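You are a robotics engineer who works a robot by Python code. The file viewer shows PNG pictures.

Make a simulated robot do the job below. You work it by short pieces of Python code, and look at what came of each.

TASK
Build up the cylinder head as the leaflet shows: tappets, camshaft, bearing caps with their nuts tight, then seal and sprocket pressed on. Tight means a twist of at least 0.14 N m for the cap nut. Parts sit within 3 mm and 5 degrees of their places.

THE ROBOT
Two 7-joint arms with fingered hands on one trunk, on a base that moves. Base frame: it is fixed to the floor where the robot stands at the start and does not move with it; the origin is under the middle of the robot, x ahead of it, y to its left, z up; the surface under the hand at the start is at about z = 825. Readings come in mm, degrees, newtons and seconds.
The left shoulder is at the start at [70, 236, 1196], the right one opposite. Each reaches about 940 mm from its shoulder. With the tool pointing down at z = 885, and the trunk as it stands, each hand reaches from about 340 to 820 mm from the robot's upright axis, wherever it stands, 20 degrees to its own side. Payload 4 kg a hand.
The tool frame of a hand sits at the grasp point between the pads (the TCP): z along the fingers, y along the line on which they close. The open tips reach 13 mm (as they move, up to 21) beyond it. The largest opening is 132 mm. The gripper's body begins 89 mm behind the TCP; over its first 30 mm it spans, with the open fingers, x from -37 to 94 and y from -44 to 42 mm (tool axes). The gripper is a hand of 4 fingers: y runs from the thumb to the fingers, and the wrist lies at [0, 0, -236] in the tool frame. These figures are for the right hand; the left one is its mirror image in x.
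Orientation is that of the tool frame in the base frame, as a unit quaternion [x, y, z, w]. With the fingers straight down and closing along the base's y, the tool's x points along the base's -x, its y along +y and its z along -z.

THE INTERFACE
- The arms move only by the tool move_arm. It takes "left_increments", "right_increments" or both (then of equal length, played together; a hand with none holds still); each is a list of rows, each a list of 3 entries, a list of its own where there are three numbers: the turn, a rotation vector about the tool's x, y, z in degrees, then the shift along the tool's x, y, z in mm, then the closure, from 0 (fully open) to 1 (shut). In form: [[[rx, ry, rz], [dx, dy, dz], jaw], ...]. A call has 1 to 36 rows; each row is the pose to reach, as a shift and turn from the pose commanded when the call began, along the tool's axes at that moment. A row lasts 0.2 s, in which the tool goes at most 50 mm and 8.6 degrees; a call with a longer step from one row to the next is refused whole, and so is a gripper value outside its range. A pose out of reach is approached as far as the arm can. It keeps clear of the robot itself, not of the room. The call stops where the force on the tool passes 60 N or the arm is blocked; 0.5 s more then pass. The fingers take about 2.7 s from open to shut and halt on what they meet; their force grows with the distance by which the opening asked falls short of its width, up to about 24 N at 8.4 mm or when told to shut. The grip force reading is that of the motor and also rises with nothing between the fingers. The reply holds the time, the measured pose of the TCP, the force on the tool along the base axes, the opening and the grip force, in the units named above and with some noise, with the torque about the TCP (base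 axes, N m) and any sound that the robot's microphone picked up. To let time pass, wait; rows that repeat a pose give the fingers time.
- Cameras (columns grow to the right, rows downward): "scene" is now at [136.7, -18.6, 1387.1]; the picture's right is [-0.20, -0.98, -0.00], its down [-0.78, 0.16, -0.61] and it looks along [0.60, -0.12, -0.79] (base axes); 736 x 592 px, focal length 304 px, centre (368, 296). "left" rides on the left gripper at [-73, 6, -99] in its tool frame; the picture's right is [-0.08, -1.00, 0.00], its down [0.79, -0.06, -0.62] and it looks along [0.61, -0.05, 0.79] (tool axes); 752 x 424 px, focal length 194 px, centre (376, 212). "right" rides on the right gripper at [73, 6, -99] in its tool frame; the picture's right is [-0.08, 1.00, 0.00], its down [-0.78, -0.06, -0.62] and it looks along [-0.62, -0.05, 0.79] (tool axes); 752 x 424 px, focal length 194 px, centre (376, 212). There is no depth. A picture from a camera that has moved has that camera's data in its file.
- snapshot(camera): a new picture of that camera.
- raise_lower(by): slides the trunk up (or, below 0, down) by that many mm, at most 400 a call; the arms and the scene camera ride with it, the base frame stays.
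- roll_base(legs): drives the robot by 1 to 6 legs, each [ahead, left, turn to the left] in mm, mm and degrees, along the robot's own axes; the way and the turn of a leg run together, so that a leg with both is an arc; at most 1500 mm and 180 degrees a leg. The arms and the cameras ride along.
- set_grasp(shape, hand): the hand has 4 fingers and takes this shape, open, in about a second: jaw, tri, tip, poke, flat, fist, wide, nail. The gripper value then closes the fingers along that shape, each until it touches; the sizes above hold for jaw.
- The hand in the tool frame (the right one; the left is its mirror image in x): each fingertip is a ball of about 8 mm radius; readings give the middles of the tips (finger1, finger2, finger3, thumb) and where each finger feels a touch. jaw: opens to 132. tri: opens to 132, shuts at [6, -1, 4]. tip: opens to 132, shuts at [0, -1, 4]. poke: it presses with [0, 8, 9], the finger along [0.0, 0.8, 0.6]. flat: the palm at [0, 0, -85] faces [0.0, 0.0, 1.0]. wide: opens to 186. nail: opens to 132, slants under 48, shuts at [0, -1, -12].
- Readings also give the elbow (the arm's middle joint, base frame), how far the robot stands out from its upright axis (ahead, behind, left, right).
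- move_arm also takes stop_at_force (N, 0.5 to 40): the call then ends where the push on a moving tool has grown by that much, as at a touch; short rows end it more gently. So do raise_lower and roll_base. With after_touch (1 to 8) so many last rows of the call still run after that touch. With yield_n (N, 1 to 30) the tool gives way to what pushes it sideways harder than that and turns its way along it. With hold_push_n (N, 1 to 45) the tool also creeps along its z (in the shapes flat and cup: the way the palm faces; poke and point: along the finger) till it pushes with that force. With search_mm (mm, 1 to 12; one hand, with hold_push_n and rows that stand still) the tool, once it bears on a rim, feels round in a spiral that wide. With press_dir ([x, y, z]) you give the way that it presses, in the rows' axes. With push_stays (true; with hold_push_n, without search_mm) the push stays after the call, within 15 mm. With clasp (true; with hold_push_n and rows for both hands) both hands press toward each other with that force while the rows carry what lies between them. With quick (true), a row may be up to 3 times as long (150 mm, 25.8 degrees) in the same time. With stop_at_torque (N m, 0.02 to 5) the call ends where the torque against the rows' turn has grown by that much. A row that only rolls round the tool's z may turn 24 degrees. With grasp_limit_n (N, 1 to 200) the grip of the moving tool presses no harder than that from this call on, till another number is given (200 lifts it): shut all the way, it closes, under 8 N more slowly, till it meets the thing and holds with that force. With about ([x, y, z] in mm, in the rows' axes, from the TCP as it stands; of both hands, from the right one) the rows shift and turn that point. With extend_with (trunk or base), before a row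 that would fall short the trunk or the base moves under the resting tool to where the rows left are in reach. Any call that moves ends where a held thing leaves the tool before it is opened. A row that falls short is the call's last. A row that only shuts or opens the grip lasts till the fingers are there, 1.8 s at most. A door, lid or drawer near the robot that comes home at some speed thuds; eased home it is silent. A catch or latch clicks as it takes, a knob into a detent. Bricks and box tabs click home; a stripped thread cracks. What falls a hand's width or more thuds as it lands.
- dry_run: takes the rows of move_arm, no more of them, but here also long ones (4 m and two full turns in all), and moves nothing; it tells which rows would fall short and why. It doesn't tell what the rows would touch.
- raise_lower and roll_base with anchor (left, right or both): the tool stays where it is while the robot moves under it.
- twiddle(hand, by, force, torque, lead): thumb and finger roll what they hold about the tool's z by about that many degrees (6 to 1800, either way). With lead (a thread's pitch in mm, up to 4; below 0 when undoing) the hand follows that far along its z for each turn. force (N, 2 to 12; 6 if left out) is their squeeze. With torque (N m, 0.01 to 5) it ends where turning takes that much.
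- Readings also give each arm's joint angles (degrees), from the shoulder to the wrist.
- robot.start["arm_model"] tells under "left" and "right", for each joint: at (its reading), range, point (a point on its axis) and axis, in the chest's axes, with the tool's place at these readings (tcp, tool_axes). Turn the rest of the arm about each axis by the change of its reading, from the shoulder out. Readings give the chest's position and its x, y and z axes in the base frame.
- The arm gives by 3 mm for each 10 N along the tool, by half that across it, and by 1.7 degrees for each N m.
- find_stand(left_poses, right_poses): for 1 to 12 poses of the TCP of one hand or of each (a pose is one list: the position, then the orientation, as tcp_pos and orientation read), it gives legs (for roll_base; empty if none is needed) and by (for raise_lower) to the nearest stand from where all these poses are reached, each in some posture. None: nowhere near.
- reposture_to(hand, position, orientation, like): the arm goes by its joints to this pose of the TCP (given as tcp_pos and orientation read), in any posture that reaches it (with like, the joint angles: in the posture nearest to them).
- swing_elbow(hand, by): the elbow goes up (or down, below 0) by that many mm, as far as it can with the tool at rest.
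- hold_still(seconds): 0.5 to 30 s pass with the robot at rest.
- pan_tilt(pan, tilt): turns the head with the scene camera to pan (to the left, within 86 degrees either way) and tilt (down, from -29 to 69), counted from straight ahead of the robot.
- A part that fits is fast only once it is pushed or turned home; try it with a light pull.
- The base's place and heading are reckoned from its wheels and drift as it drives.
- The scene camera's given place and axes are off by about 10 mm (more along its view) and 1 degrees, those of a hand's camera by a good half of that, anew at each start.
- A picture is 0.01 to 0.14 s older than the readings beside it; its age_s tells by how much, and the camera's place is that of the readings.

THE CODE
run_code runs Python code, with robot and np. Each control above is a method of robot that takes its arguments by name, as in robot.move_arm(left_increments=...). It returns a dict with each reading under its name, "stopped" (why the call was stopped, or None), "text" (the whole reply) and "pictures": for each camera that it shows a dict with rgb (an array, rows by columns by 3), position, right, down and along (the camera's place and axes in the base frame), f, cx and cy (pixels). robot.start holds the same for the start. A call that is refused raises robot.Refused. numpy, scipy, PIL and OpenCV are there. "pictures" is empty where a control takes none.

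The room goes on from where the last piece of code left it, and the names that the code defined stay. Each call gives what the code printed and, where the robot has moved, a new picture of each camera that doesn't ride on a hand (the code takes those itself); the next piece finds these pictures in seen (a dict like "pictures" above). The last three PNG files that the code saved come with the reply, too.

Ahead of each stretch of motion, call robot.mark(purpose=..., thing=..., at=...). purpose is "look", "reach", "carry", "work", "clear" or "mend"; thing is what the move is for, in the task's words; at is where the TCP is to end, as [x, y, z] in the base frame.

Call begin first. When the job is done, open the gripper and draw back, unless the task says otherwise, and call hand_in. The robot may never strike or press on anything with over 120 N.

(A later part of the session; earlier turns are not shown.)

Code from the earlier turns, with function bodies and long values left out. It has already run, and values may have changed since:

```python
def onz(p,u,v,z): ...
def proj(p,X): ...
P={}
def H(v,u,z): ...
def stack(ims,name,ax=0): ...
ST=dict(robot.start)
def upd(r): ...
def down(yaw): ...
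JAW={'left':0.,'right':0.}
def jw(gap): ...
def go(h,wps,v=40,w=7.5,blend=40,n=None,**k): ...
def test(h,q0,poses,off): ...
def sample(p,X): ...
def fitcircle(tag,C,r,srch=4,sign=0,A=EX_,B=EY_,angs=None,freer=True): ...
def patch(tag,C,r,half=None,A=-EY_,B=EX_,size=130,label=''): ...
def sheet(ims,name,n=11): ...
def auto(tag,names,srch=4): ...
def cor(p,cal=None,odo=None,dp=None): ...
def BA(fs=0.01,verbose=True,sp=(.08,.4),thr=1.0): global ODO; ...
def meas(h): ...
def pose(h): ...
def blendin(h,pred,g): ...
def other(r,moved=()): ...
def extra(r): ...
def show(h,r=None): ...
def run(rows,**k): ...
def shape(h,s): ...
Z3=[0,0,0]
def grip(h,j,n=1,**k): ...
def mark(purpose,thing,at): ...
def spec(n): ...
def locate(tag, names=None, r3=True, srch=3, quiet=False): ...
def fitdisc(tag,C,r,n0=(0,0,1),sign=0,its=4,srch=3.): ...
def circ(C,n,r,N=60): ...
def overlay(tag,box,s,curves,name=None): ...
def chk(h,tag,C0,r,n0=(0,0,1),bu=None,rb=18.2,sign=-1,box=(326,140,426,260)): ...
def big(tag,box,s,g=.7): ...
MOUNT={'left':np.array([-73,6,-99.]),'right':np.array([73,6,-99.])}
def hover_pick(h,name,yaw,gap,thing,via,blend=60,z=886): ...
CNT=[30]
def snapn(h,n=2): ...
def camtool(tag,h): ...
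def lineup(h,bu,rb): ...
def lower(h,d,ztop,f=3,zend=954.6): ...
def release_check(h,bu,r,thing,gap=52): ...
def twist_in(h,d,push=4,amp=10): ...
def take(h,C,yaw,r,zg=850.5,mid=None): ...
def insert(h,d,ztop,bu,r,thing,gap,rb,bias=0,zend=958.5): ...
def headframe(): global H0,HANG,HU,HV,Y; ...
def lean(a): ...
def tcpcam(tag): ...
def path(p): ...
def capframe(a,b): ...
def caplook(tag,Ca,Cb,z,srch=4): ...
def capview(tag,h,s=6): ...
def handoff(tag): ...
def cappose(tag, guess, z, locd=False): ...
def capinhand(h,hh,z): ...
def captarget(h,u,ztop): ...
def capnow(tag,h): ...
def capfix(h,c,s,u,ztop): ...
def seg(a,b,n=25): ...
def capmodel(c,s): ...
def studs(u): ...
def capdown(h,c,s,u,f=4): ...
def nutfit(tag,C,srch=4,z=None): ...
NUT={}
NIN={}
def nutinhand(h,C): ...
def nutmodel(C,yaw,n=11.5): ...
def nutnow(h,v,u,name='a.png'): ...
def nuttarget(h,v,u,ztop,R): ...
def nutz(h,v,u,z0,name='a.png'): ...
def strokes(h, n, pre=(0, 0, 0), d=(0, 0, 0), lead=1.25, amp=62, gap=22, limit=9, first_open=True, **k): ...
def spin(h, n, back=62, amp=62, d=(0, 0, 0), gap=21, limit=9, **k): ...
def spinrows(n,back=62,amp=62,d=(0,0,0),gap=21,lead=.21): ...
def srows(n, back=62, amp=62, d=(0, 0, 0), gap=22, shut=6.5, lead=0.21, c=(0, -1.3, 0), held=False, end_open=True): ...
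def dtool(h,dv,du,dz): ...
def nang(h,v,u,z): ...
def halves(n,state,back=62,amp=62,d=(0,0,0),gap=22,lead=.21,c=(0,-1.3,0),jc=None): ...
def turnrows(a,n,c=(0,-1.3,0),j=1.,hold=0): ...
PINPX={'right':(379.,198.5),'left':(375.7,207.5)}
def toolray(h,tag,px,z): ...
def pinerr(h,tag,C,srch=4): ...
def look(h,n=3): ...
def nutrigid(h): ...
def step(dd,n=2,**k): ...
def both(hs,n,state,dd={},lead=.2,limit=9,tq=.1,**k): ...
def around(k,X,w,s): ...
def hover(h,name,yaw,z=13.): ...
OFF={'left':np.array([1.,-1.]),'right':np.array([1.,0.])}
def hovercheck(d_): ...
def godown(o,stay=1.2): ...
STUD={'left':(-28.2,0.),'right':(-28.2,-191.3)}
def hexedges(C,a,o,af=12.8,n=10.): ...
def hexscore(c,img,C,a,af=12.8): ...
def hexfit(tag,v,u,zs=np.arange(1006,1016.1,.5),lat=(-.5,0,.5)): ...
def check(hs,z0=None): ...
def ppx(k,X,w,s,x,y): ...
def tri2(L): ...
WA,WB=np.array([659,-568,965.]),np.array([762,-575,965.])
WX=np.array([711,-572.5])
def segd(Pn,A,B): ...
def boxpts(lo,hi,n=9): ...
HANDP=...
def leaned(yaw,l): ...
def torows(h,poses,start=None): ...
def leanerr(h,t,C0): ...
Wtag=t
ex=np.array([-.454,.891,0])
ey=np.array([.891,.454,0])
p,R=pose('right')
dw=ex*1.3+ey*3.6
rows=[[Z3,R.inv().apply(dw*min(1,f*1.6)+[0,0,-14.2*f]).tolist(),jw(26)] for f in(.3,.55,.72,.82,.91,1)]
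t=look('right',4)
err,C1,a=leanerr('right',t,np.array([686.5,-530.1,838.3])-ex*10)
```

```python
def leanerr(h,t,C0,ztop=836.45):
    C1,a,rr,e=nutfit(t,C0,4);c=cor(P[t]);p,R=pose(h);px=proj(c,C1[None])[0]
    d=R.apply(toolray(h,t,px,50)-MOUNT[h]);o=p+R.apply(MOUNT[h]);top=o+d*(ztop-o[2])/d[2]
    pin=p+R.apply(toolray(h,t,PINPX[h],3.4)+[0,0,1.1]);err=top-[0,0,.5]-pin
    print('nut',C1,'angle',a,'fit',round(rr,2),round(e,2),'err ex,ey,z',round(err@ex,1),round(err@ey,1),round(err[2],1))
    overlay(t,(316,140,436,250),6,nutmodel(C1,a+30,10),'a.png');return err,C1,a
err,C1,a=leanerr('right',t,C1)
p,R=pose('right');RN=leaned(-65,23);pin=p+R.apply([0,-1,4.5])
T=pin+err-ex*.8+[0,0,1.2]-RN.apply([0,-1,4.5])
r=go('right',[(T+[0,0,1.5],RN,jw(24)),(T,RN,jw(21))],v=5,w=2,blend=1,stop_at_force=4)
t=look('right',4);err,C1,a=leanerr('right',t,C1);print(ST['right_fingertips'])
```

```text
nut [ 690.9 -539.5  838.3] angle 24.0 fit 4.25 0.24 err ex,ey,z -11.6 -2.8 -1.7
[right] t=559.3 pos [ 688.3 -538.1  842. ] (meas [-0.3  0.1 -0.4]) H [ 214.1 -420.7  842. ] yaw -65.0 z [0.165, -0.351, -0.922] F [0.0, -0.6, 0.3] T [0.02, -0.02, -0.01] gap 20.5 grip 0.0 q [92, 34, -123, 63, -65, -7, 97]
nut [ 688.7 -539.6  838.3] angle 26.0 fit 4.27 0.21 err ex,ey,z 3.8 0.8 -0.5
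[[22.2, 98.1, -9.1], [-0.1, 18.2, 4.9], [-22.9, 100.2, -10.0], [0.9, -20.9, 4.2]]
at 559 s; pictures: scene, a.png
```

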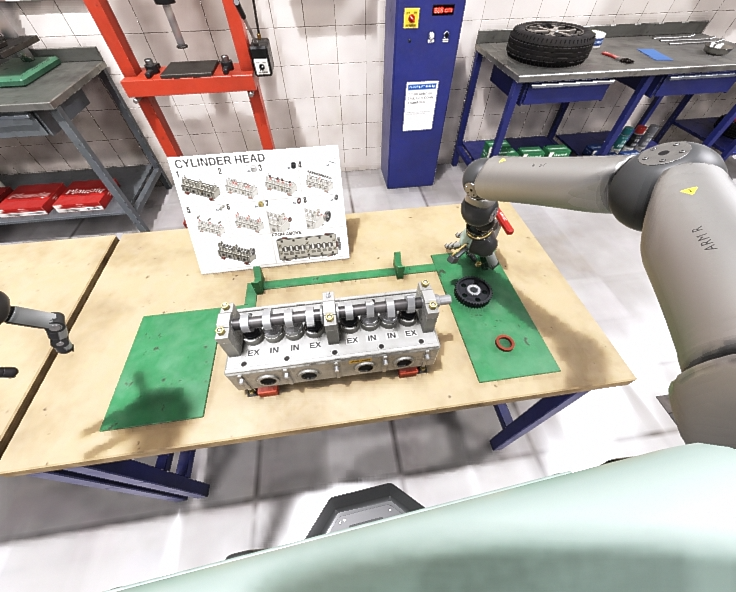

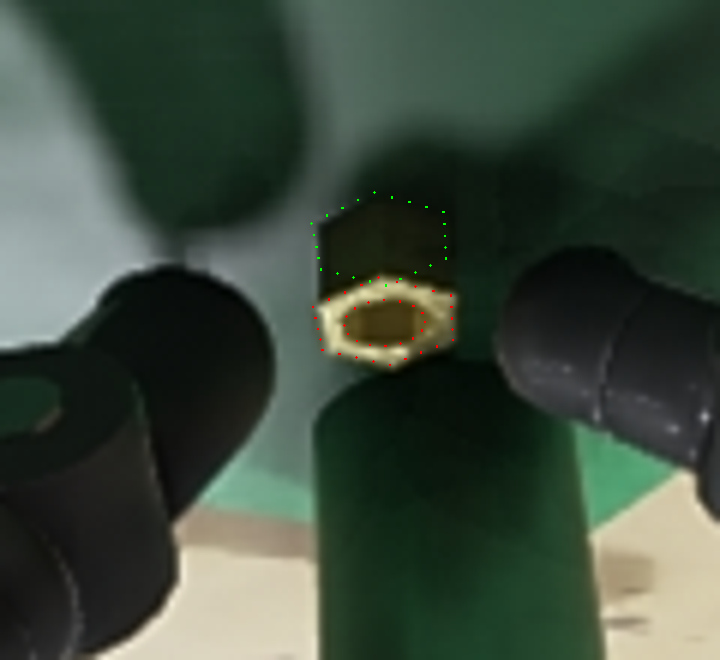

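```python
p,R=pose('right');dw=ex*.7+ey*.4
r=run({'right':[[Z3,R.inv().apply(dw+[0,0,-z]).tolist(),JAW['right']] for z in(.8,1.5,2.1,2.6)]},stop_at_force=2.2)
t=look('right',4);err,C1,a=leanerr('right',t,C1);px=proj(cor(P[t]),C1[None])[0];print(px,(197.5-px[1])/(1.55*.515),ST['right_fingertips'])
```

```text
[right] t=561.2 pos [ 689.  -537.5  840.3] (meas [ 0.6 -0.3  1. ]) H [ 214.8 -420.1  840.3] yaw -64.9 z [0.164, -0.35, -0.922] F [-1.2, 0.1, 2.0] T [0.0, 0.05, -0.05] gap 22.0 grip 0.1 q [92, 34, -123, 62, -64, -7, 97]
   > right_touch: [-, -, -, [5.8, -22.2, 13.6]]
nut [ 689.  -538.8  838.3] angle 25.0 fit 4.22 0.25 err ex,ey,z 0.6 0.2 1.0
[379.3 198.4] -1.0668192892034167 [[23.4, 102.0, -11.4], [-0.1, 18.2, 4.9], [-22.9, 100.2, -10.0], [-0.3, -19.6, 3.4]]
at 561 s; pictures: scene, a.png
```

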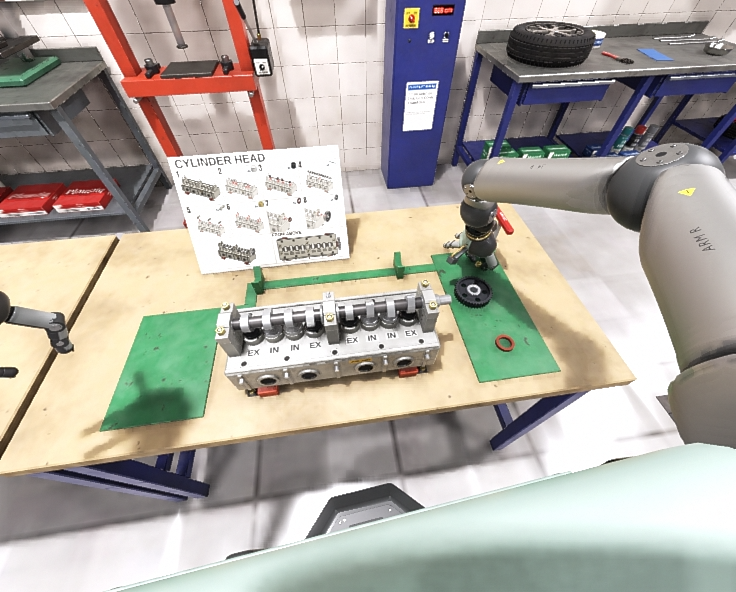

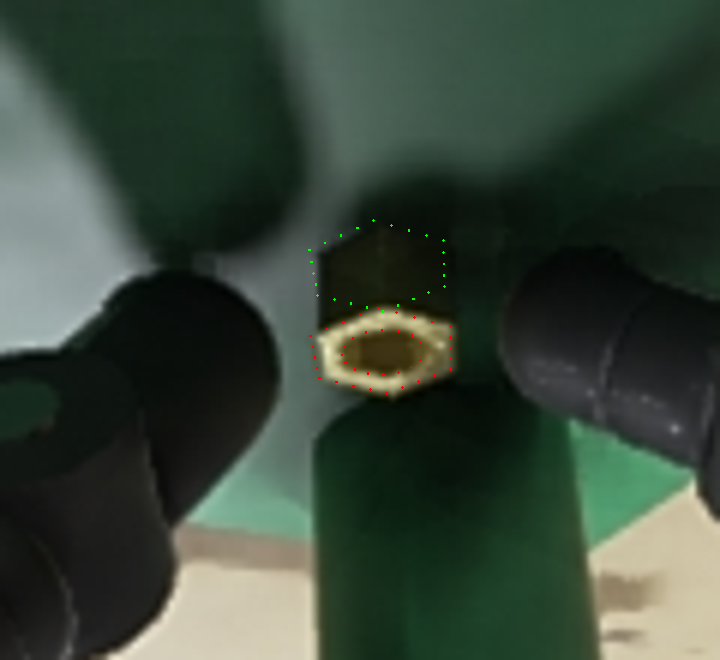

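```python
p,R=pose('right');dw=-ex*1.8
r=run({'right':[[Z3,R.inv().apply(dw*f+[0,0,z]).tolist(),JAW['right']] for f,z in((.3,.9),(1,.7),(1,0))]})
t=look('right',4);err,C1,a=leanerr('right',t,C1);px=proj(cor(P[t]),C1[None])[0];print(px)
if 195.3<px[1]<197.6:
    r=run({'right':[[Z3,Z3,1.]]*3},grasp_limit_n=5)
    t=look('right',4);err,C1,a=leanerr('right',t,C1);px=proj(cor(P[t]),C1[None])[0];print(px,ST['right_fingertips'])
```

```text
[right] t=562.1 pos [ 689.4 -538.9  840. ] (meas [-0.4  0.3 -0.4]) H [ 215.3 -421.4  840. ] yaw -64.9 z [0.164, -0.349, -0.923] F [-0.3, 1.0, 2.4] T [-0.01, 0.02, 0.0] gap 21.1 grip 0.1 q [92, 34, -123, 62, -64, -7, 97]
   > right_touch: [-, -, -, [5.6, -21.8, 14.2]]
nut [ 690.8 -539.9  838.3] angle 26.0 fit 4.29 0.23 err ex,ey,z 4.1 0.9 1.4
[379.9 195.7]
[right] t=563.8 pos [ 688.6 -539.1  841. ] (meas [-0.8 -0.3  1. ]) H [ 214.5 -421.8  841. ] yaw -65.0 z [0.164, -0.352, -0.922] F [0.1, -0.4, 0.8] T [-0.05, 0.01, 0.01] gap 11.0 grip 5.6 q [92, 34, -123, 62, -64, -7, 97]
   > left_mean force: [0.0, -0.07, -0.17]
   > right_mean force: [-0.48, -0.11, 2.17]
   > right_touch: [-, [1.0, 6.9, 6.2], -, [1.6, -10.0, 8.4]]
nut [ 688.4 -537.6  838.3] angle 24.0 fit 4.23 0.22 err ex,ey,z 2.6 0.1 0.1
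[378.7 195.4] [[22.7, 90.2, -2.5], [0.5, 13.6, 6.1], [-22.7, 86.5, -0.7], [-0.3, -14.6, 3.5]]
at 564 s; pictures: scene, a.png
```

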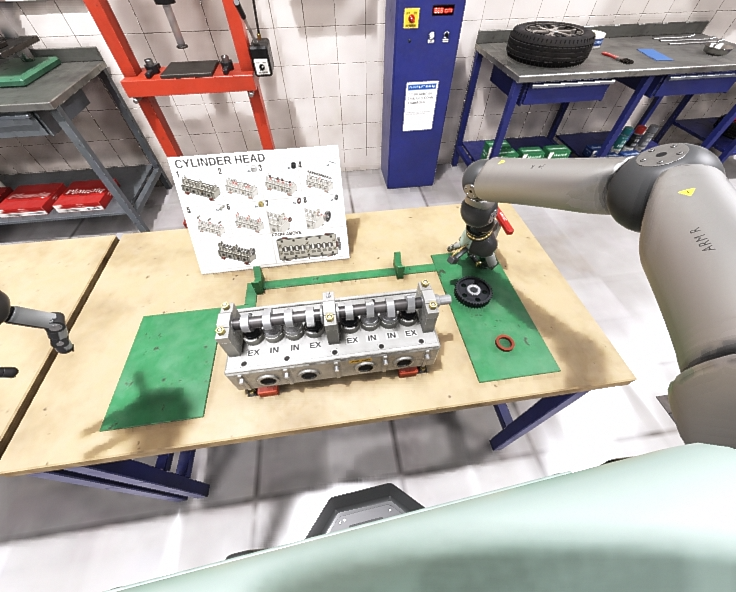

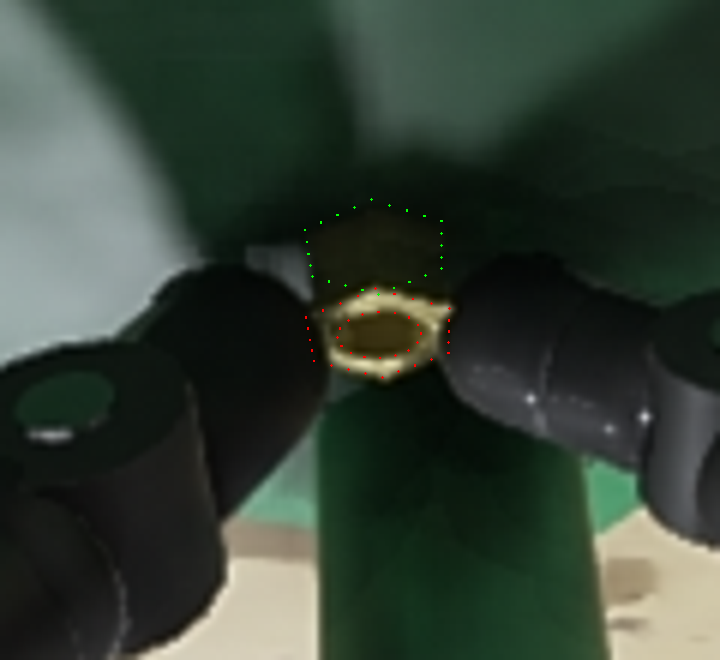

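```python
R=pose('right')[1];ts_=['R%d'%k for k in range(CNT[0]-2,CNT[0]+1)]+[look('right',6) for i in range(2)]
for k in ts_:
    C2,a2,rr,e=nutfit(k,C1,3);print(k,tcpcam(k),C2,R.inv().apply(C2-tcpcam(k)),round(rr,2))
zs=np.mean([tcpcam(k)[2] for k in ts_]);k=ts_[-1]
C2,a2,rr,e=nutfit(k,C1,3,z=838.3+tcpcam(k)[2]-zs);NIN['right']=dict(t=R.inv().apply(C2-tcpcam(k)),tag=k);print(NIN['right'])
STUD['right']=(28.2,0.)
mark('carry','cap nut',H(28.2,0,1023))
r=run({'right':[[Z3,(R.inv().apply([0,0,z])+[0,0,-w]).tolist(),1.] for z,w in((1.5,0),(4,1),(7,5),(9,12))]})
t=look('right');R=pose('right')[1];g=tcpcam(t)+R.apply(NIN['right']['t'])
stack([overlay(k_,(346,165,406,225),10,[]) for k_ in(k,t)],'a.png',1)
```

```text
R218 [ 688.1 -536.5  839.2] [ 689.  -538.8  838.3] [-2.  -0.2  1.8] 4.22
R219 [ 689.6 -538.   841.1] [ 690.8 -539.9  838.3] [-1.   0.2  3.5] 4.28
R220 [ 688.5 -537.4  838.7] [ 688.4 -537.6  838.3] [-0.  -0.2  0.5] 4.23
R221 [ 688.5 -537.4  838.7] [ 688.4 -537.6  838.3] [-0.  -0.2  0.5] 4.23
R222 [ 688.5 -537.4  838.7] [ 688.4 -537.6  838.3] [-0.  -0.2  0.5] 4.23
{'t': array([-0.6, -0.2,  1.3]), 'tag': 'R222'}
[right] t=565.2 pos [ 687.8 -539.1  851.5] (meas [0. 0. 0.]) H [ 213.7 -421.8  851.5] yaw -65.0 z [0.166, -0.356, -0.919] F [-0.5, -0.1, -1.2] T [0.0, -0.04, 0.02] gap 1.9 grip 0.1 q [93, 34, -122, 64, -66, -8, 97]
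   > stopped in row 4 (right hand): the held thing left the tool; the commanded pose is now the measured one
   STOPPED stopped in row 4 (right hand): the held thing left the tool; the commanded pose is now the measured one
at 565 s; pictures: scene, a.png
```

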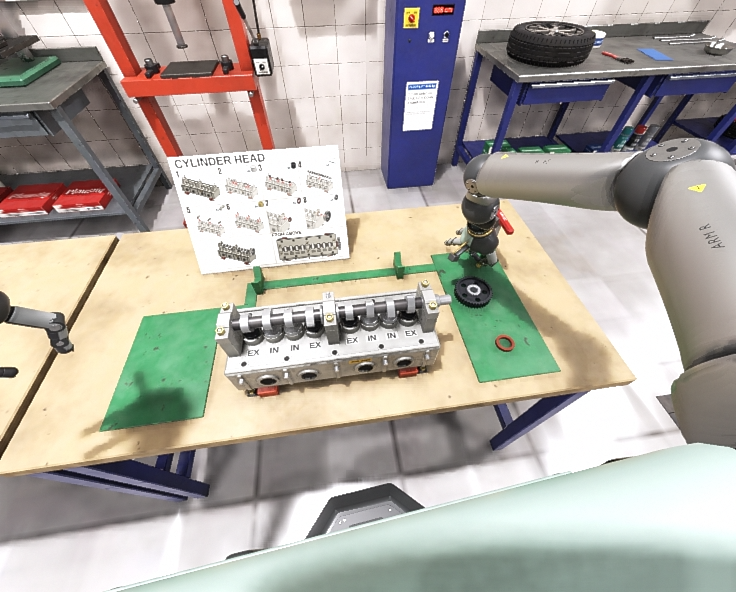

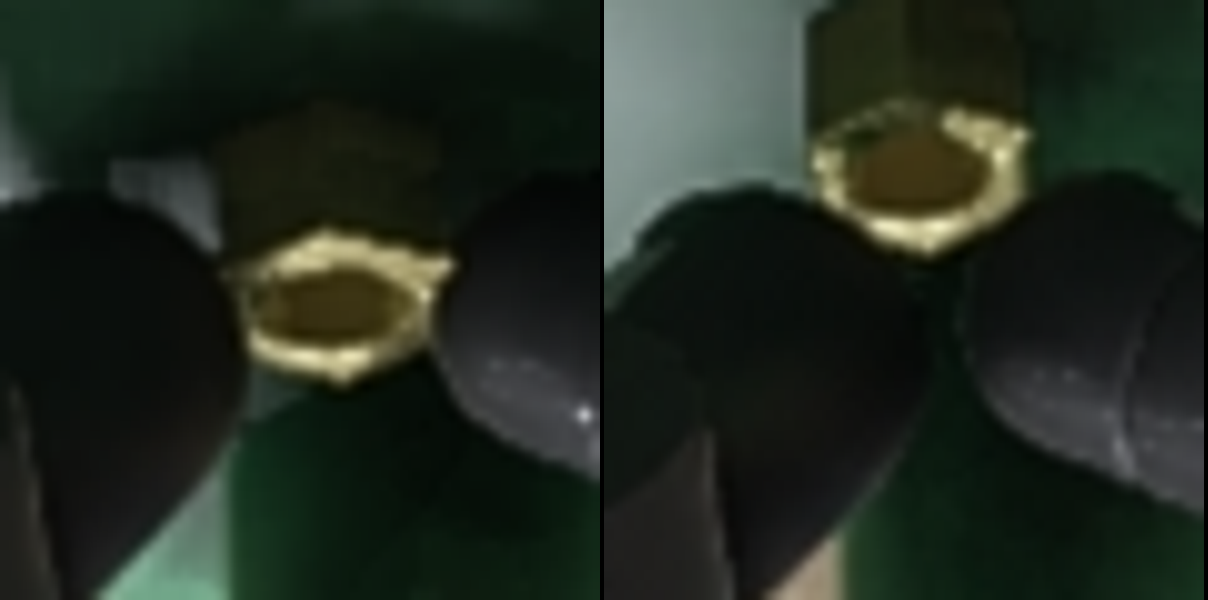

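```python
t=look('right',4);c=cor(P[t]);X=onz(c,346+(920-604)/10,165+172/10,838.3);C1,a,rr,e=nutfit(t,X,3);T=tcpcam(t)
print(C1,a,rr,e,T,(C1-T)@ex,(C1-T)@ey,pose('right')[0],ST['right_fingertips'])
overlay(t,(316,140,436,250),6,nutmodel(C1,a+30,10),'a.png')
for off in(0,3,6):
    R_=leaned(-65,23);X=np.r_[pose('right')[0][:2],840]-ex*off+R_.apply(HANDP)
    print(off,'clear handle',round(segd(X,WA,WB).min()-11,1),'shaft',round(segd(X,np.r_[WX,830],np.r_[WX,965]).min()-6,1))
```

```text
[ 689.6 -542.1  838.3] 20.0 4.5640532820563084 0.17087364444121528 [ 689.4 -538.3  851.4] -3.43695703720014 -1.5232653805726197 [ 687.8 -539.1  851.5] [[23.3, 101.8, -12.2], [0.2, 8.5, 5.4], [-22.5, 101.1, -12.3], [0.0, -11.8, 2.7]]
0 clear handle 12.4 shaft 9.1
3 clear handle 9.6 shaft 6.2
6 clear handle 6.8 shaft 3.4
at 565 s; pictures: a.png
```

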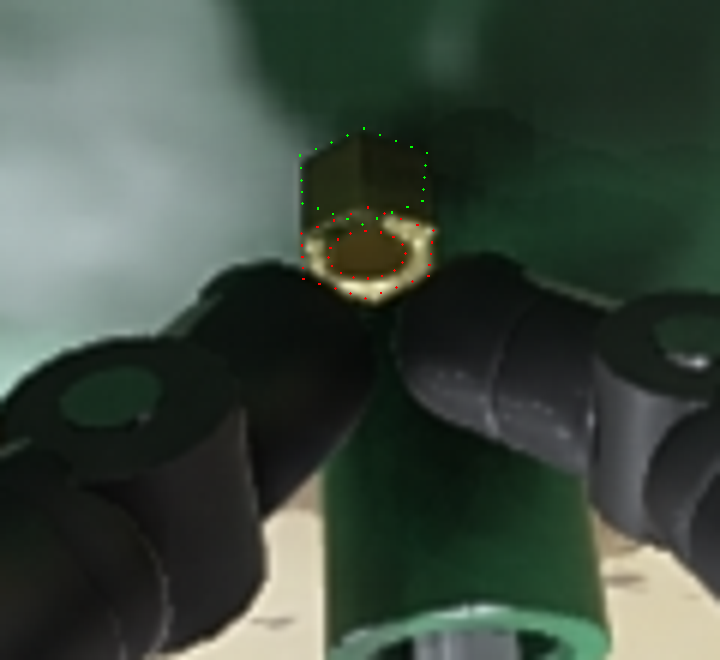

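```python
mark('mend','cap nut',np.array([692,-546,841]))
p,R=pose('right');RN=leaned(-66,27);pin=p+R.apply([0,-1,4.5])
pin2=pin-ex*8.4-ey*.6;pin2[2]=836.6
T=pin2-RN.apply([0,-1,4.5]);X=T+RN.apply(HANDP);print(T,'clear handle',round(segd(X,WA,WB).min()-11,1),'shaft',round(segd(X,np.r_[WX,830],np.r_[WX,965]).min()-6,1),'cam',T+RN.apply([73,6,-99]))
r=go('right',[(p+[0,0,1.5],leaned(-65.5,25),jw(20)),(T+[0,0,9],RN,jw(25)),(T,RN,jw(25))],v=5,w=1.2,blend=3,stop_at_force=3)
t=look('right',4);C1,a,rr,e=nutfit(t,C1,3);Tc=tcpcam(t)+pose('right')[1].apply([-1,-.9,2.1]);print(C1,a,(C1-Tc)@ex,(C1-Tc)@ey,Tc)
overlay(t,(316,140,436,250),6,nutmodel(C1,a+30,10),'a.png')
```

```text
[ 691.  -546.6  840.6] clear handle 12.4 shaft 3.1 cam [ 651.7 -443.7  895.7]
[right] t=566.9 pos [ 691.5 -546.   841.3] (meas [0.4 0.6 0.7]) H [ 217.7 -428.4  841.3] yaw -66.0 z [0.187, -0.413, -0.891] F [0.6, 0.3, 0.6] T [0.02, 0.0, -0.01] gap 24.6 grip 0.2 q [91, 33, -123, 63, -65, -12, 99]
   > right_touch: [-, -, -, [6.7, -25.6, 14.9]]
[ 687.9 -539.2  838.3] 26.0 8.24044924104741 0.05606718386527115 [ 691.6 -546.5  838.6]
at 567 s; pictures: scene, a.png
```

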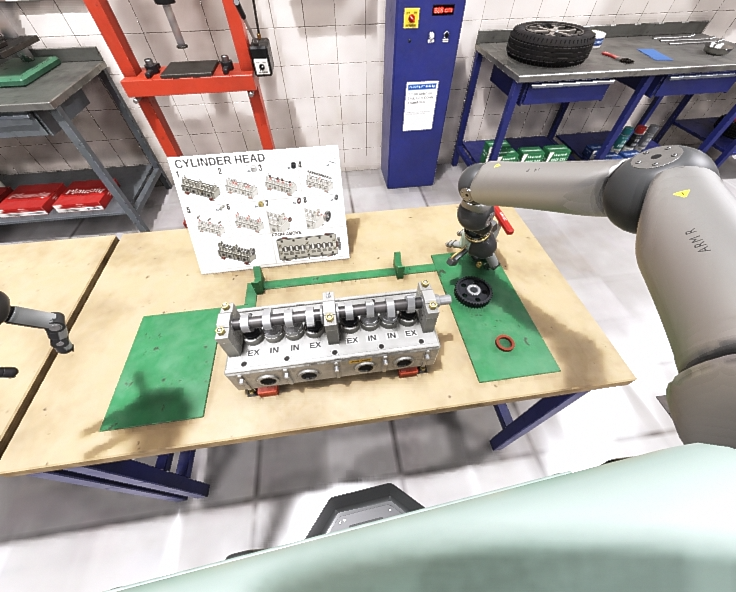

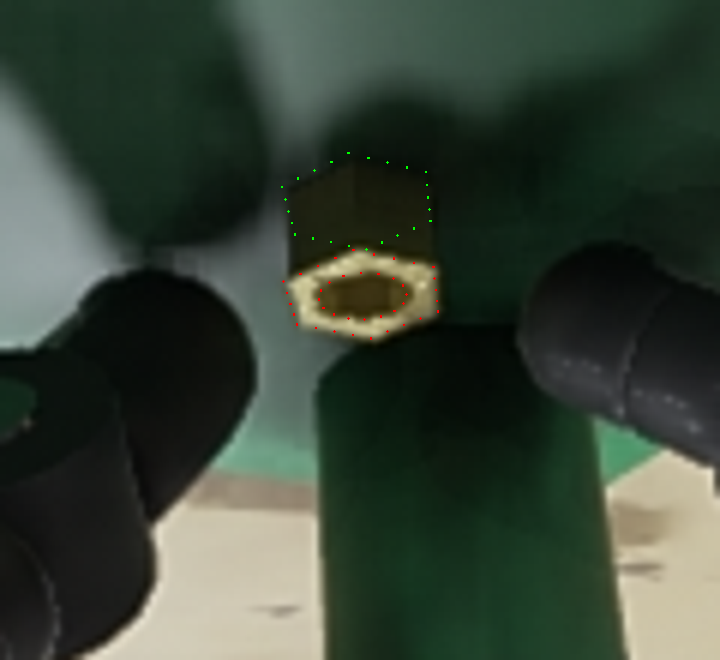

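```python
p,R=pose('right');pd=np.array([-.3,.954,0]);j=jw(5)
mark('mend','cap nut',p+pd*45)
rows=[[Z3,R.inv().apply(pd*s+[0,0,.2]).tolist(),jj] for s,jj in((0,jw(15)),(1.2,j),(1.2,j),(2.4,j),(5,j),(9,j),(13,j),(15,j))]
r=run({'right':rows},grasp_limit_n=3)
t=look('right',4);C1,a,rr,e=nutfit(t,C1+pd*18,4);Tc=tcpcam(t)+pose('right')[1].apply([-1,-.9,2.1]);print(C1,a,(C1-Tc)@ex,(C1-Tc)@ey,Tc)
overlay(t,(316,140,436,250),6,nutmodel(C1,a+30,10),'a.png')
```

```text
[right] t=570.0 pos [ 686.7 -533.5  841.3] (meas [0. 0. 0.]) H [ 212.2 -416.2  841.3] yaw -65.9 z [0.19, -0.411, -0.892] F [0.5, 0.2, 0.9] T [-0.03, 0.0, 0.0] gap 3.9 grip 0.0 q [92, 33, -122, 65, -66, -13, 101]
   > stopped in row 8 (right hand): the held thing left the tool; the commanded pose is now the measured one
   STOPPED stopped in row 8 (right hand): the held thing left the tool; the commanded pose is now the measured one
[ 682.8 -520.2  838.3] 21.0 13.608171994308131 2.355993991741729 [ 686.9 -533.4  839. ]
at 570 s; pictures: scene, a.png
```

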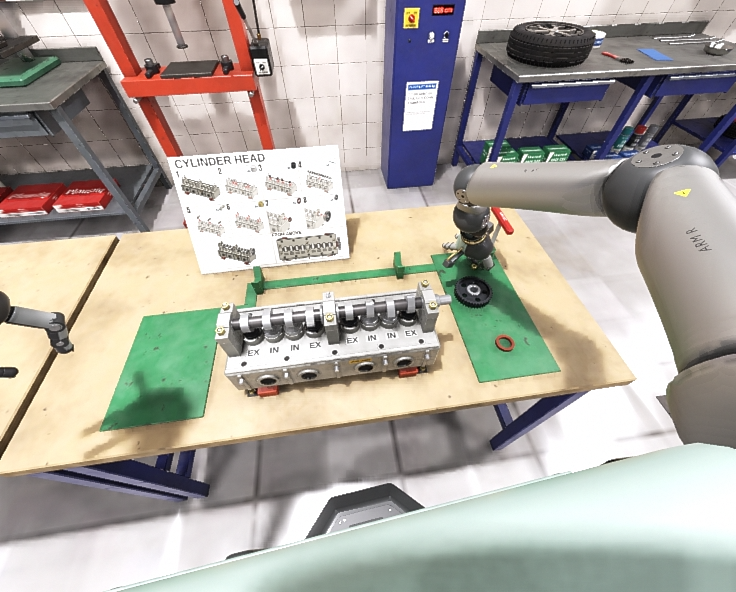

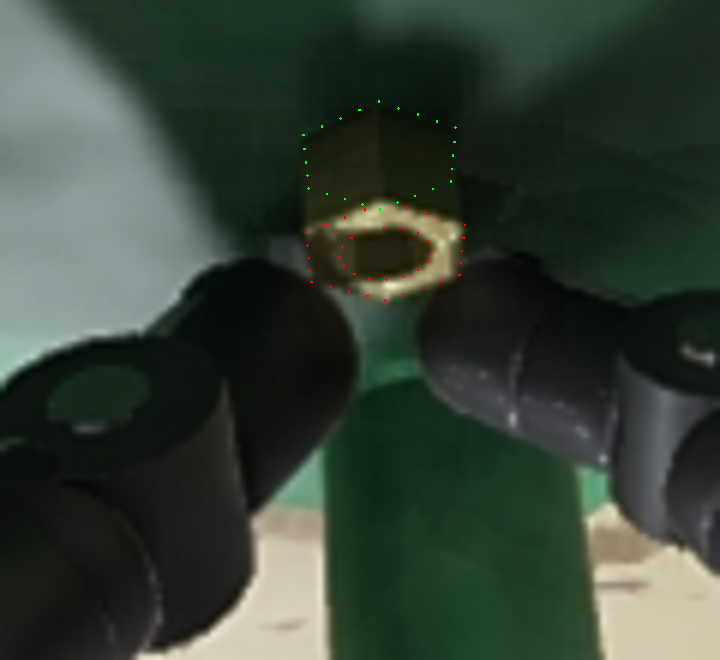

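```python
print('cradle post',tri2([('Sw',(398,253)),(Wtag,(316+375/6,140+440/6))]),onz(cor(P['Sw']),398,276,826))
p,R=pose('right')
rows=[[Z3,R.inv().apply(pd*s).tolist(),JAW['right']] for s in (2,6,11,16,21,26,29,30)]
print('camera at end',p+pd*30+R.apply([73,6,-99]),p+pd*30+R.apply([94,35,-99]))
r=run({'right':rows},stop_at_force=4)
t=look('right',4);C1,a,rr,e=nutfit(t,C1+pd*30,4);Tc=tcpcam(t)+pose('right')[1].apply([-1,-.9,2.1]);print(C1,a,(C1-Tc)@ex,(C1-Tc)@ey,Tc)
overlay(t,(316,140,436,250),6,nutmodel(C1,a+30,10),'a.png')
```

```text
cradle post (array([ 714.9, -314.7,  873.1]), [np.float64(16.9), np.float64(16.9)]) [ 695.8 -306.   826. ]
camera at end [ 638.  -402.2  896.6] [ 656.9 -373.3  887.3]
[right] t=572.0 pos [ 677.2 -504.7  840.9] (meas [-0.5  0.1 -0.4]) H [ 201.  -388.1  840.9] yaw -65.9 z [0.19, -0.411, -0.892] F [0.2, -0.7, 0.9] T [-0.01, -0.01, 0.01] gap 5.5 grip 0.1 q [91, 32, -121, 69, -69, -15, 106]
   > right_touch: [-, -, -, [6.3, -12.8, 14.5]]
[ 673.5 -494.3  838.3] 27.0 12.737336814957066 2.089384157978603 [ 677.4 -506.6  837.7]
at 572 s; pictures: scene, a.png
```

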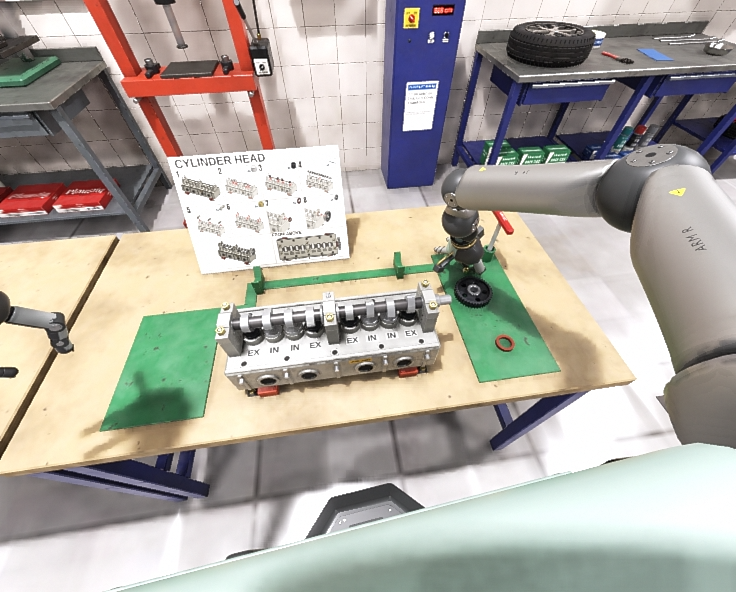

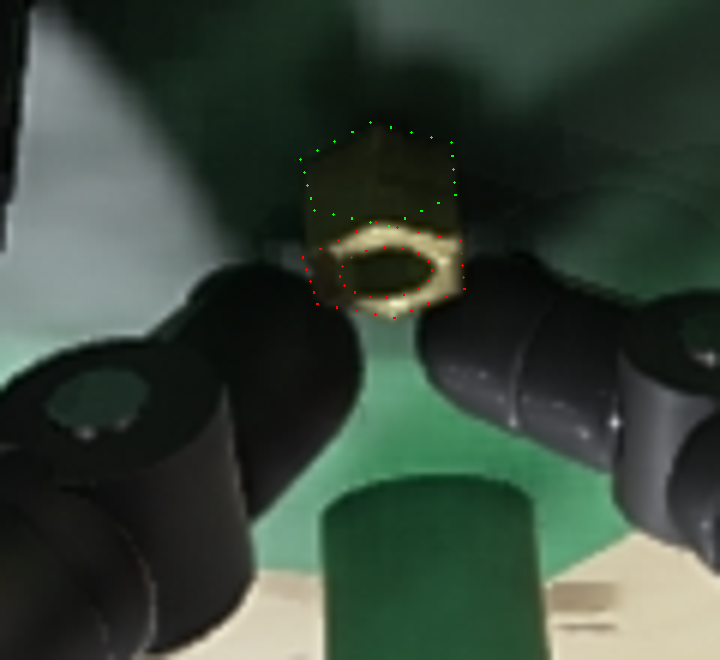

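```python
NUT['nR3']=(np.array([673.3,-493.5,838.3]),26.);OFF['right']=np.array([0.,-1.])
TR,RR=hover('right','nR3',-4);p,R=pose('right')
X=TR+RR.apply(HANDP);print('clear',segd(X,WA,WB).min()-11,segd(X,np.r_[WX,830],np.r_[WX,965]).min()-6)
mark('reach','cap nut',TR)
r=go('right',[(p+[0,-1,12],leaned(-63,24),jw(12)),(TR+[0,0,9],leaned(-35,8),jw(26)),(TR,RR,jw(26))],v=10,w=7.5,blend=5)
o=hovercheck({'right':'nR3'})
```

```text
clear 3.2144527635663653 23.69765672972641
[right] t=575.0 pos [ 672.7 -492.2  852.6] (meas [-0.1 -0.3  0.1]) H [ 195.7 -375.9  852.6] yaw -3.9 z [-0.002, 0.001, -1.0] F [-0.7, 0.7, 0.8] T [0.0, -0.01, 0.0] gap 24.5 grip 0.0 q [94, 32, -125, 54, -65, 22, 29]
right nut from pinch [-0.4 -4.5 13.1] angle 26.0 fit 4.19 0.07
at 575 s; pictures: scene, a.png
```

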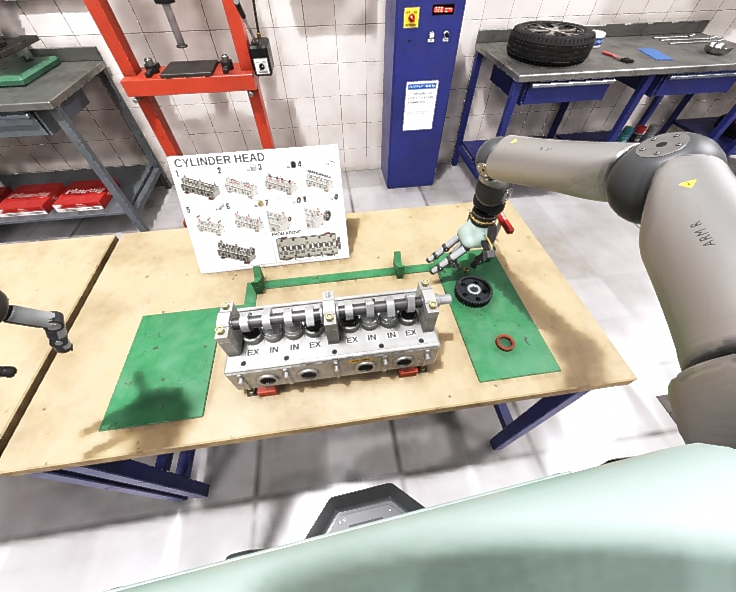

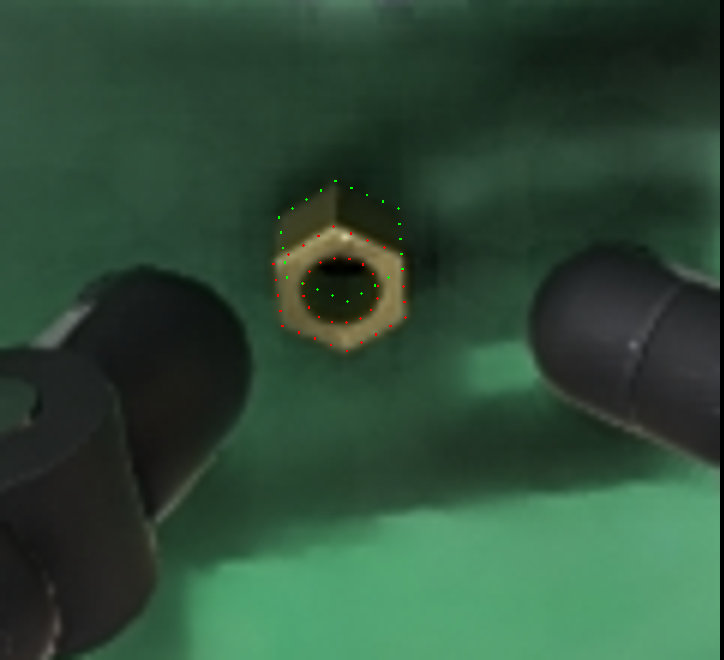

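```python
d=o['right'][0];dd=np.array([d[0],d[1]*.9,d[2]-.2])
r=run({'right':[[Z3,[dd[0]*g_,dd[1]*g_,dd[2]*f],JAW['right']] for f,g_ in((.25,.5),(.55,1),(.8,1),(.92,1),(1,1))]},stop_at_force=3)
o=hovercheck({'right':'nR3'});print(ST['right_fingertips'])
```

```text
[right] t=576.1 pos [ 672.8 -496.8  839.8] (meas [ 0.1 -0.5  0.1]) H [ 196.1 -380.4  839.8] yaw -3.9 z [-0.002, 0.001, -1.0] F [-0.1, 0.2, -1.0] T [-0.03, -0.03, 0.05] gap 24.5 grip 0.1 q [93, 32, -125, 52, -64, 22, 28]
right nut from pinch [-0.2  1.3  0.3] angle 25.0 fit 4.04 0.1
[[23.4, 102.7, -12.0], [-0.5, 20.3, 5.3], [-23.6, 100.1, -10.6], [-0.1, -21.8, 4.1]]
at 576 s; pictures: scene, a.png
```

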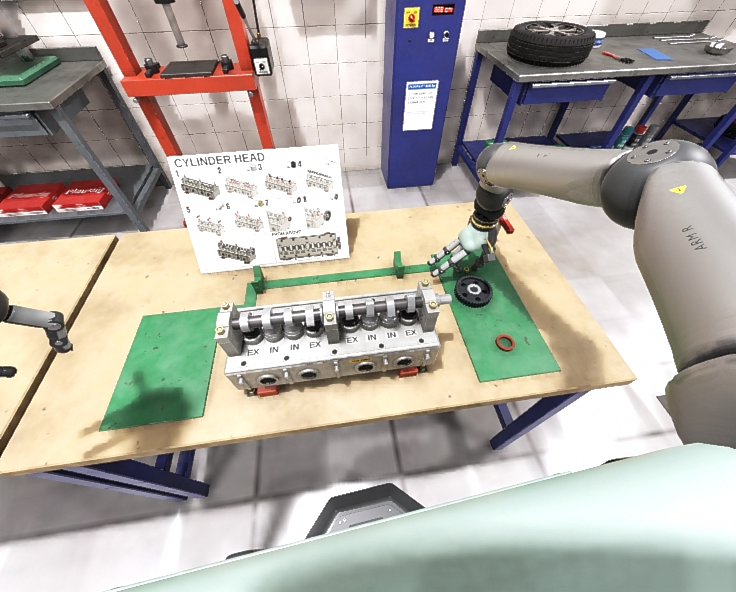

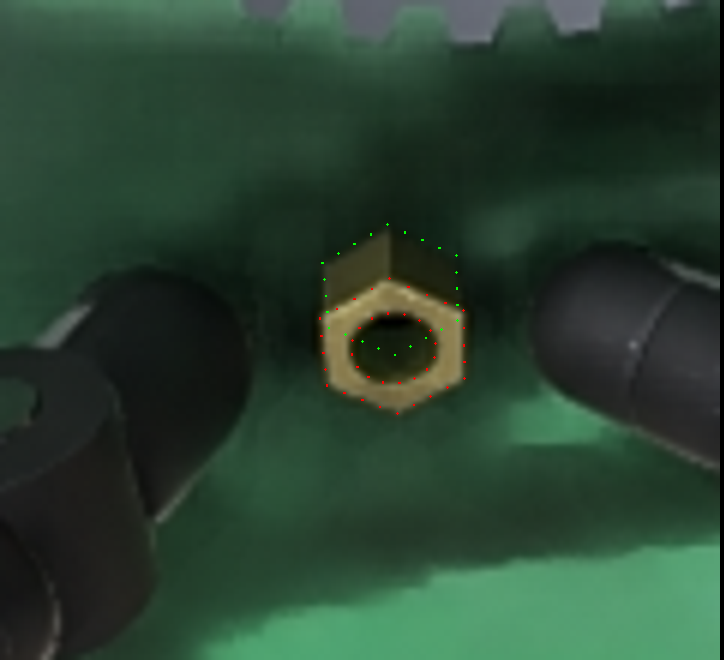

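```python
j=JAW['right']
r=run({'right':[[Z3,[-.6,.6,.6],j]]*3},hold_push_n=3)
o=hovercheck({'right':'nR3'});px=proj(cor(P['R%d'%CNT[0]]),o['right'][1][None])[0];print(px)
if abs(px[1]-197.9)<1.3:
    r=run({'right':[[Z3,Z3,1.]]*4},grasp_limit_n=5)
    o=hovercheck({'right':'nR3'});px=proj(cor(P['R%d'%CNT[0]]),o['right'][1][None])[0];print(px,ST['right_fingertips'])
```

```text
[right] t=576.9 pos [ 673.4 -496.9  839.6] (meas [0. 0. 0.]) H [ 196.7 -380.5  839.6] yaw -3.9 z [-0.0, -0.002, -1.0] F [-0.3, 0.2, 3.7] T [-0.05, -0.01, -0.02] gap 25.1 grip 0.0 q [92, 32, -125, 51, -64, 22, 28]
   > left_mean force: [-0.14, 0.1, 0.11]
   > right_mean force: [-0.36, -0.4, 3.32]
   > right_touch: [-, [0.3, 20.5, 15.0], -, [-0.1, -25.1, 15.1]]
right nut from pinch [0.3 0.9 0.1] angle 24.0 fit 4.08 0.11
[380.3 197.3]
[right] t=578.2 pos [ 673.8 -496.9  839.5] (meas [ 0.5  0.  -0.2]) H [ 197.1 -380.5  839.5] yaw -3.8 z [-0.0, -0.002, -1.0] F [-1.0, -2.0, 4.3] T [-0.12, 0.02, 0.0] gap 12.1 grip 4.6 q [92, 32, -125, 51, -63, 22, 28]
   > left_mean force: [-0.03, -0.04, -0.06]
   > right_mean force: [-0.48, -1.13, 4.1]
   > right_touch: [-, [0.2, 6.0, 5.8], -, [1.6, -14.4, 10.1]]
right nut from pinch [ 0.7 -0.4 -0. ] angle 24.0 fit 4.12 0.09
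[378.3 197. ] [[22.8, 97.0, -7.2], [0.8, 12.1, 4.6], [-22.7, 96.7, -6.7], [-0.1, -16.0, 3.4]]
at 578 s; pictures: scene, a.png
```

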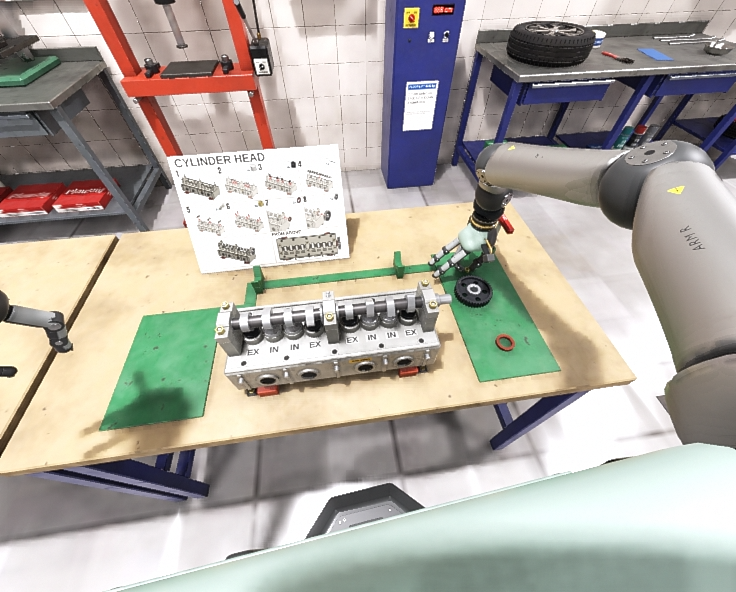

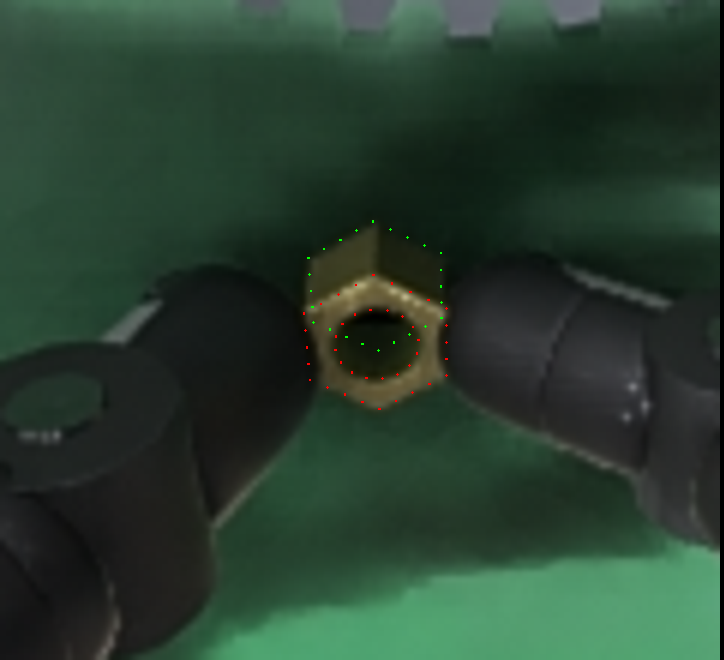

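```python
nutinhand('right',o['right'][1]);mark('carry','cap nut',H(28.2,0,1023))
r=run({'right':[[Z3,[0,y,-z],1.] for y,z in((0,1.2),(0,2.5),(1,5),(6,9),(15,14),(22,18))]})
h='right';t=look(h);R=pose(h)[1];g=tcpcam(t)+R.apply(NIN[h]['t']);C,a,rr,e=nutfit(t,g,2.5,z=g[2]);print(h,R.inv().apply(C-g),a,rr,e)
overlay(t,(336,160,416,240),7,nutmodel(C,a+30,10),'b.png')
```

```text
nut top in tool [-0.  -1.  -0.3] 4.12 0.09
[right] t=579.8 pos [ 675.9 -474.9  856.5] (meas [ 0.5  0.  -0.9]) H [ 197.8 -358.4  856.5] yaw -3.9 z [-0.001, -0.001, -1.0] F [-0.4, 0.7, -0.3] T [0.01, 0.01, 0.0] gap 9.4 grip 3.1 q [94, 32, -124, 54, -66, 21, 30]
   > right_touch: [-, [0.6, 7.6, 6.2], -, [1.0, -7.8, 6.3]]
right [1.  0.5 0. ] 21.0 4.146522833585648 0.22944931262635807
at 580 s; pictures: scene, b.png
```

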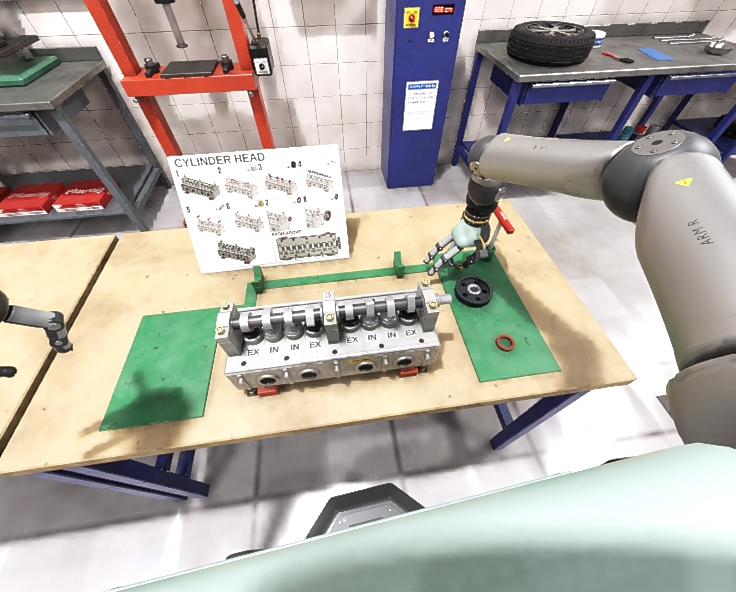

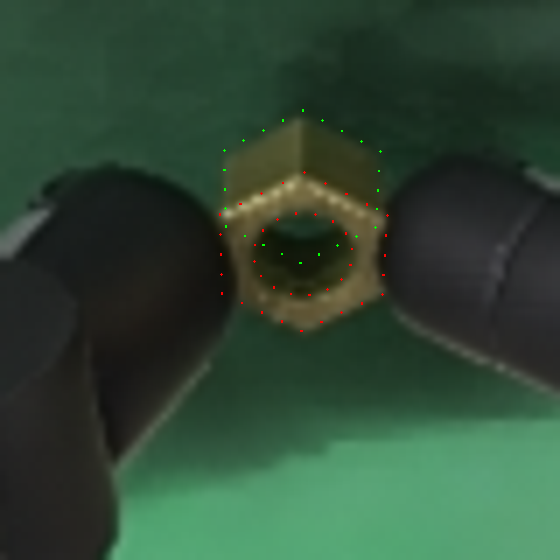

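```python
NIN['right']['t']=np.array([-.4,-.5,1.6]);RR=down(24);TR=nuttarget('right',28.2,0,1022.5,RR);p=pose('right')[0]
r=go('right',[(p+[-15,15,120],down(0),None),(np.array([590,-350,1055.]),down(10),None),(TR+[0,-25,30],RR,None),(TR,RR,None)],v=30,blend=30)
X,im,t=nutrigid('right');im.save('a.png')
```

```text
[right] t=584.5 pos [ 528.5 -105.4 1024. ] (meas [ 0.4  1.  -0.1]) H [  27.9    1.3 1024. ] yaw 24.0 z [0.0, 0.0, -1.0] F [0.6, 0.2, 0.3] T [0.0, 0.02, 0.0] gap 9.7 grip 3.2 q [116, 8, -112, 95, -70, 24, 62]
   > right_touch: [-, [-0.1, 7.2, 5.4], -, [1.8, -7.8, 6.4]]
right nut top [  27.8    1.3 1021.9] to go [ 0.4 -1.3]
at 584 s; pictures: scene, a.png
```

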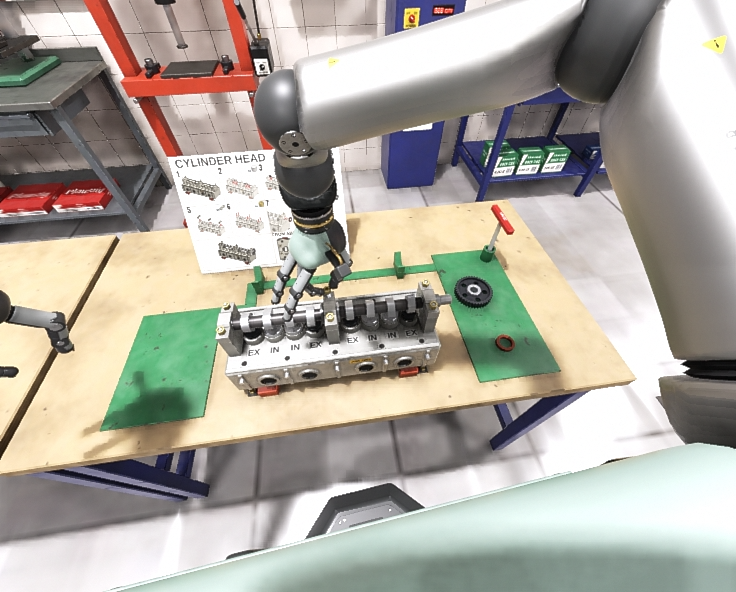

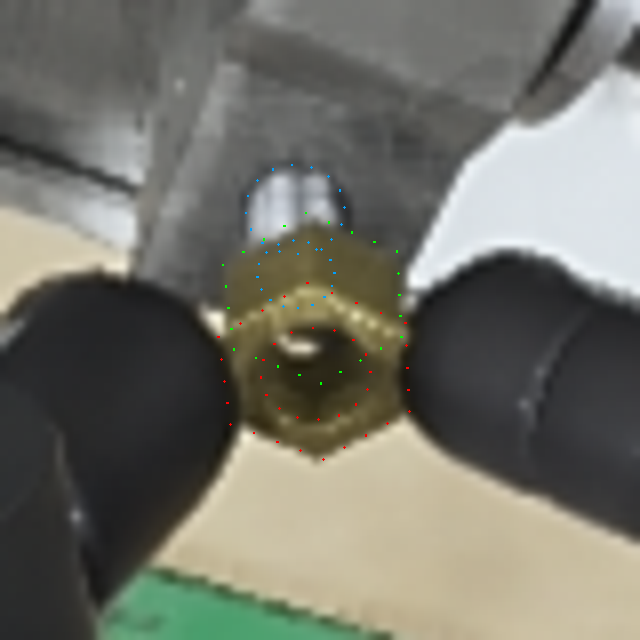

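```python
h='right'
r=step({h:(.4,-1.3,-2.2)},3)
X,im,t=nutrigid(h);e=np.array(STUD[h])-X[:2]
if np.abs(e).max()<1.6:
    d=dtool(h,e[0]*.7,e[1]*.7,0);zz=X[2]-1014.4
    r=run({h:[[Z3,[d[0],d[1],zz*f],1.] for f in(.08,.25,.45,.65,.85,1)]},stop_at_force=1.8)
    X,im,t=nutrigid(h)
im.save('a.png')
```

```text
[right] t=585.5 pos [ 528.3 -106.6 1021.2] (meas [-0.6  0.2 -0.6]) H [  27.7    0.1 1021.2] yaw 23.9 z [0.001, 0.0, -1.0] F [-0.4, -0.1, -0.2] T [-0.01, -0.01, 0.0] gap 10.6 grip 4.5 q [116, 9, -112, 95, -70, 24, 62]
   > right_touch: [-, [0.5, 7.4, 5.3], -, [1.3, -7.4, 5.6]]
right nut top [  27.8   -0.3 1019.1] to go [0.4 0.3]
[right] t=587.3 pos [ 528.5 -104.6 1018.3] (meas [0. 0. 0.]) H [  27.8    2.1 1018.3] yaw 23.9 z [0.002, 0.0, -1.0] F [-0.7, -0.5, 0.4] T [-0.03, 0.0, 0.04] gap 9.2 grip 5.3 q [116, 8, -112, 95, -70, 24, 62]
   > right_touch: [-, [-1.6, 5.2, 6.3], -, [1.5, -8.3, 7.0]]
   > stopped in row 6 (right hand): the force on the tool changed by as much as was asked; the commanded pose now lies on the row's line, as far along as the tool got
   STOPPED stopped in row 6 (right hand): the force on the tool changed by as much as was asked; the commanded pose now lies on the row's line, as far along as the tool got
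right nut top [  28.4    1.2 1016.6] to go [-0.2 -1.2]
at 587 s; pictures: scene, a.png
```

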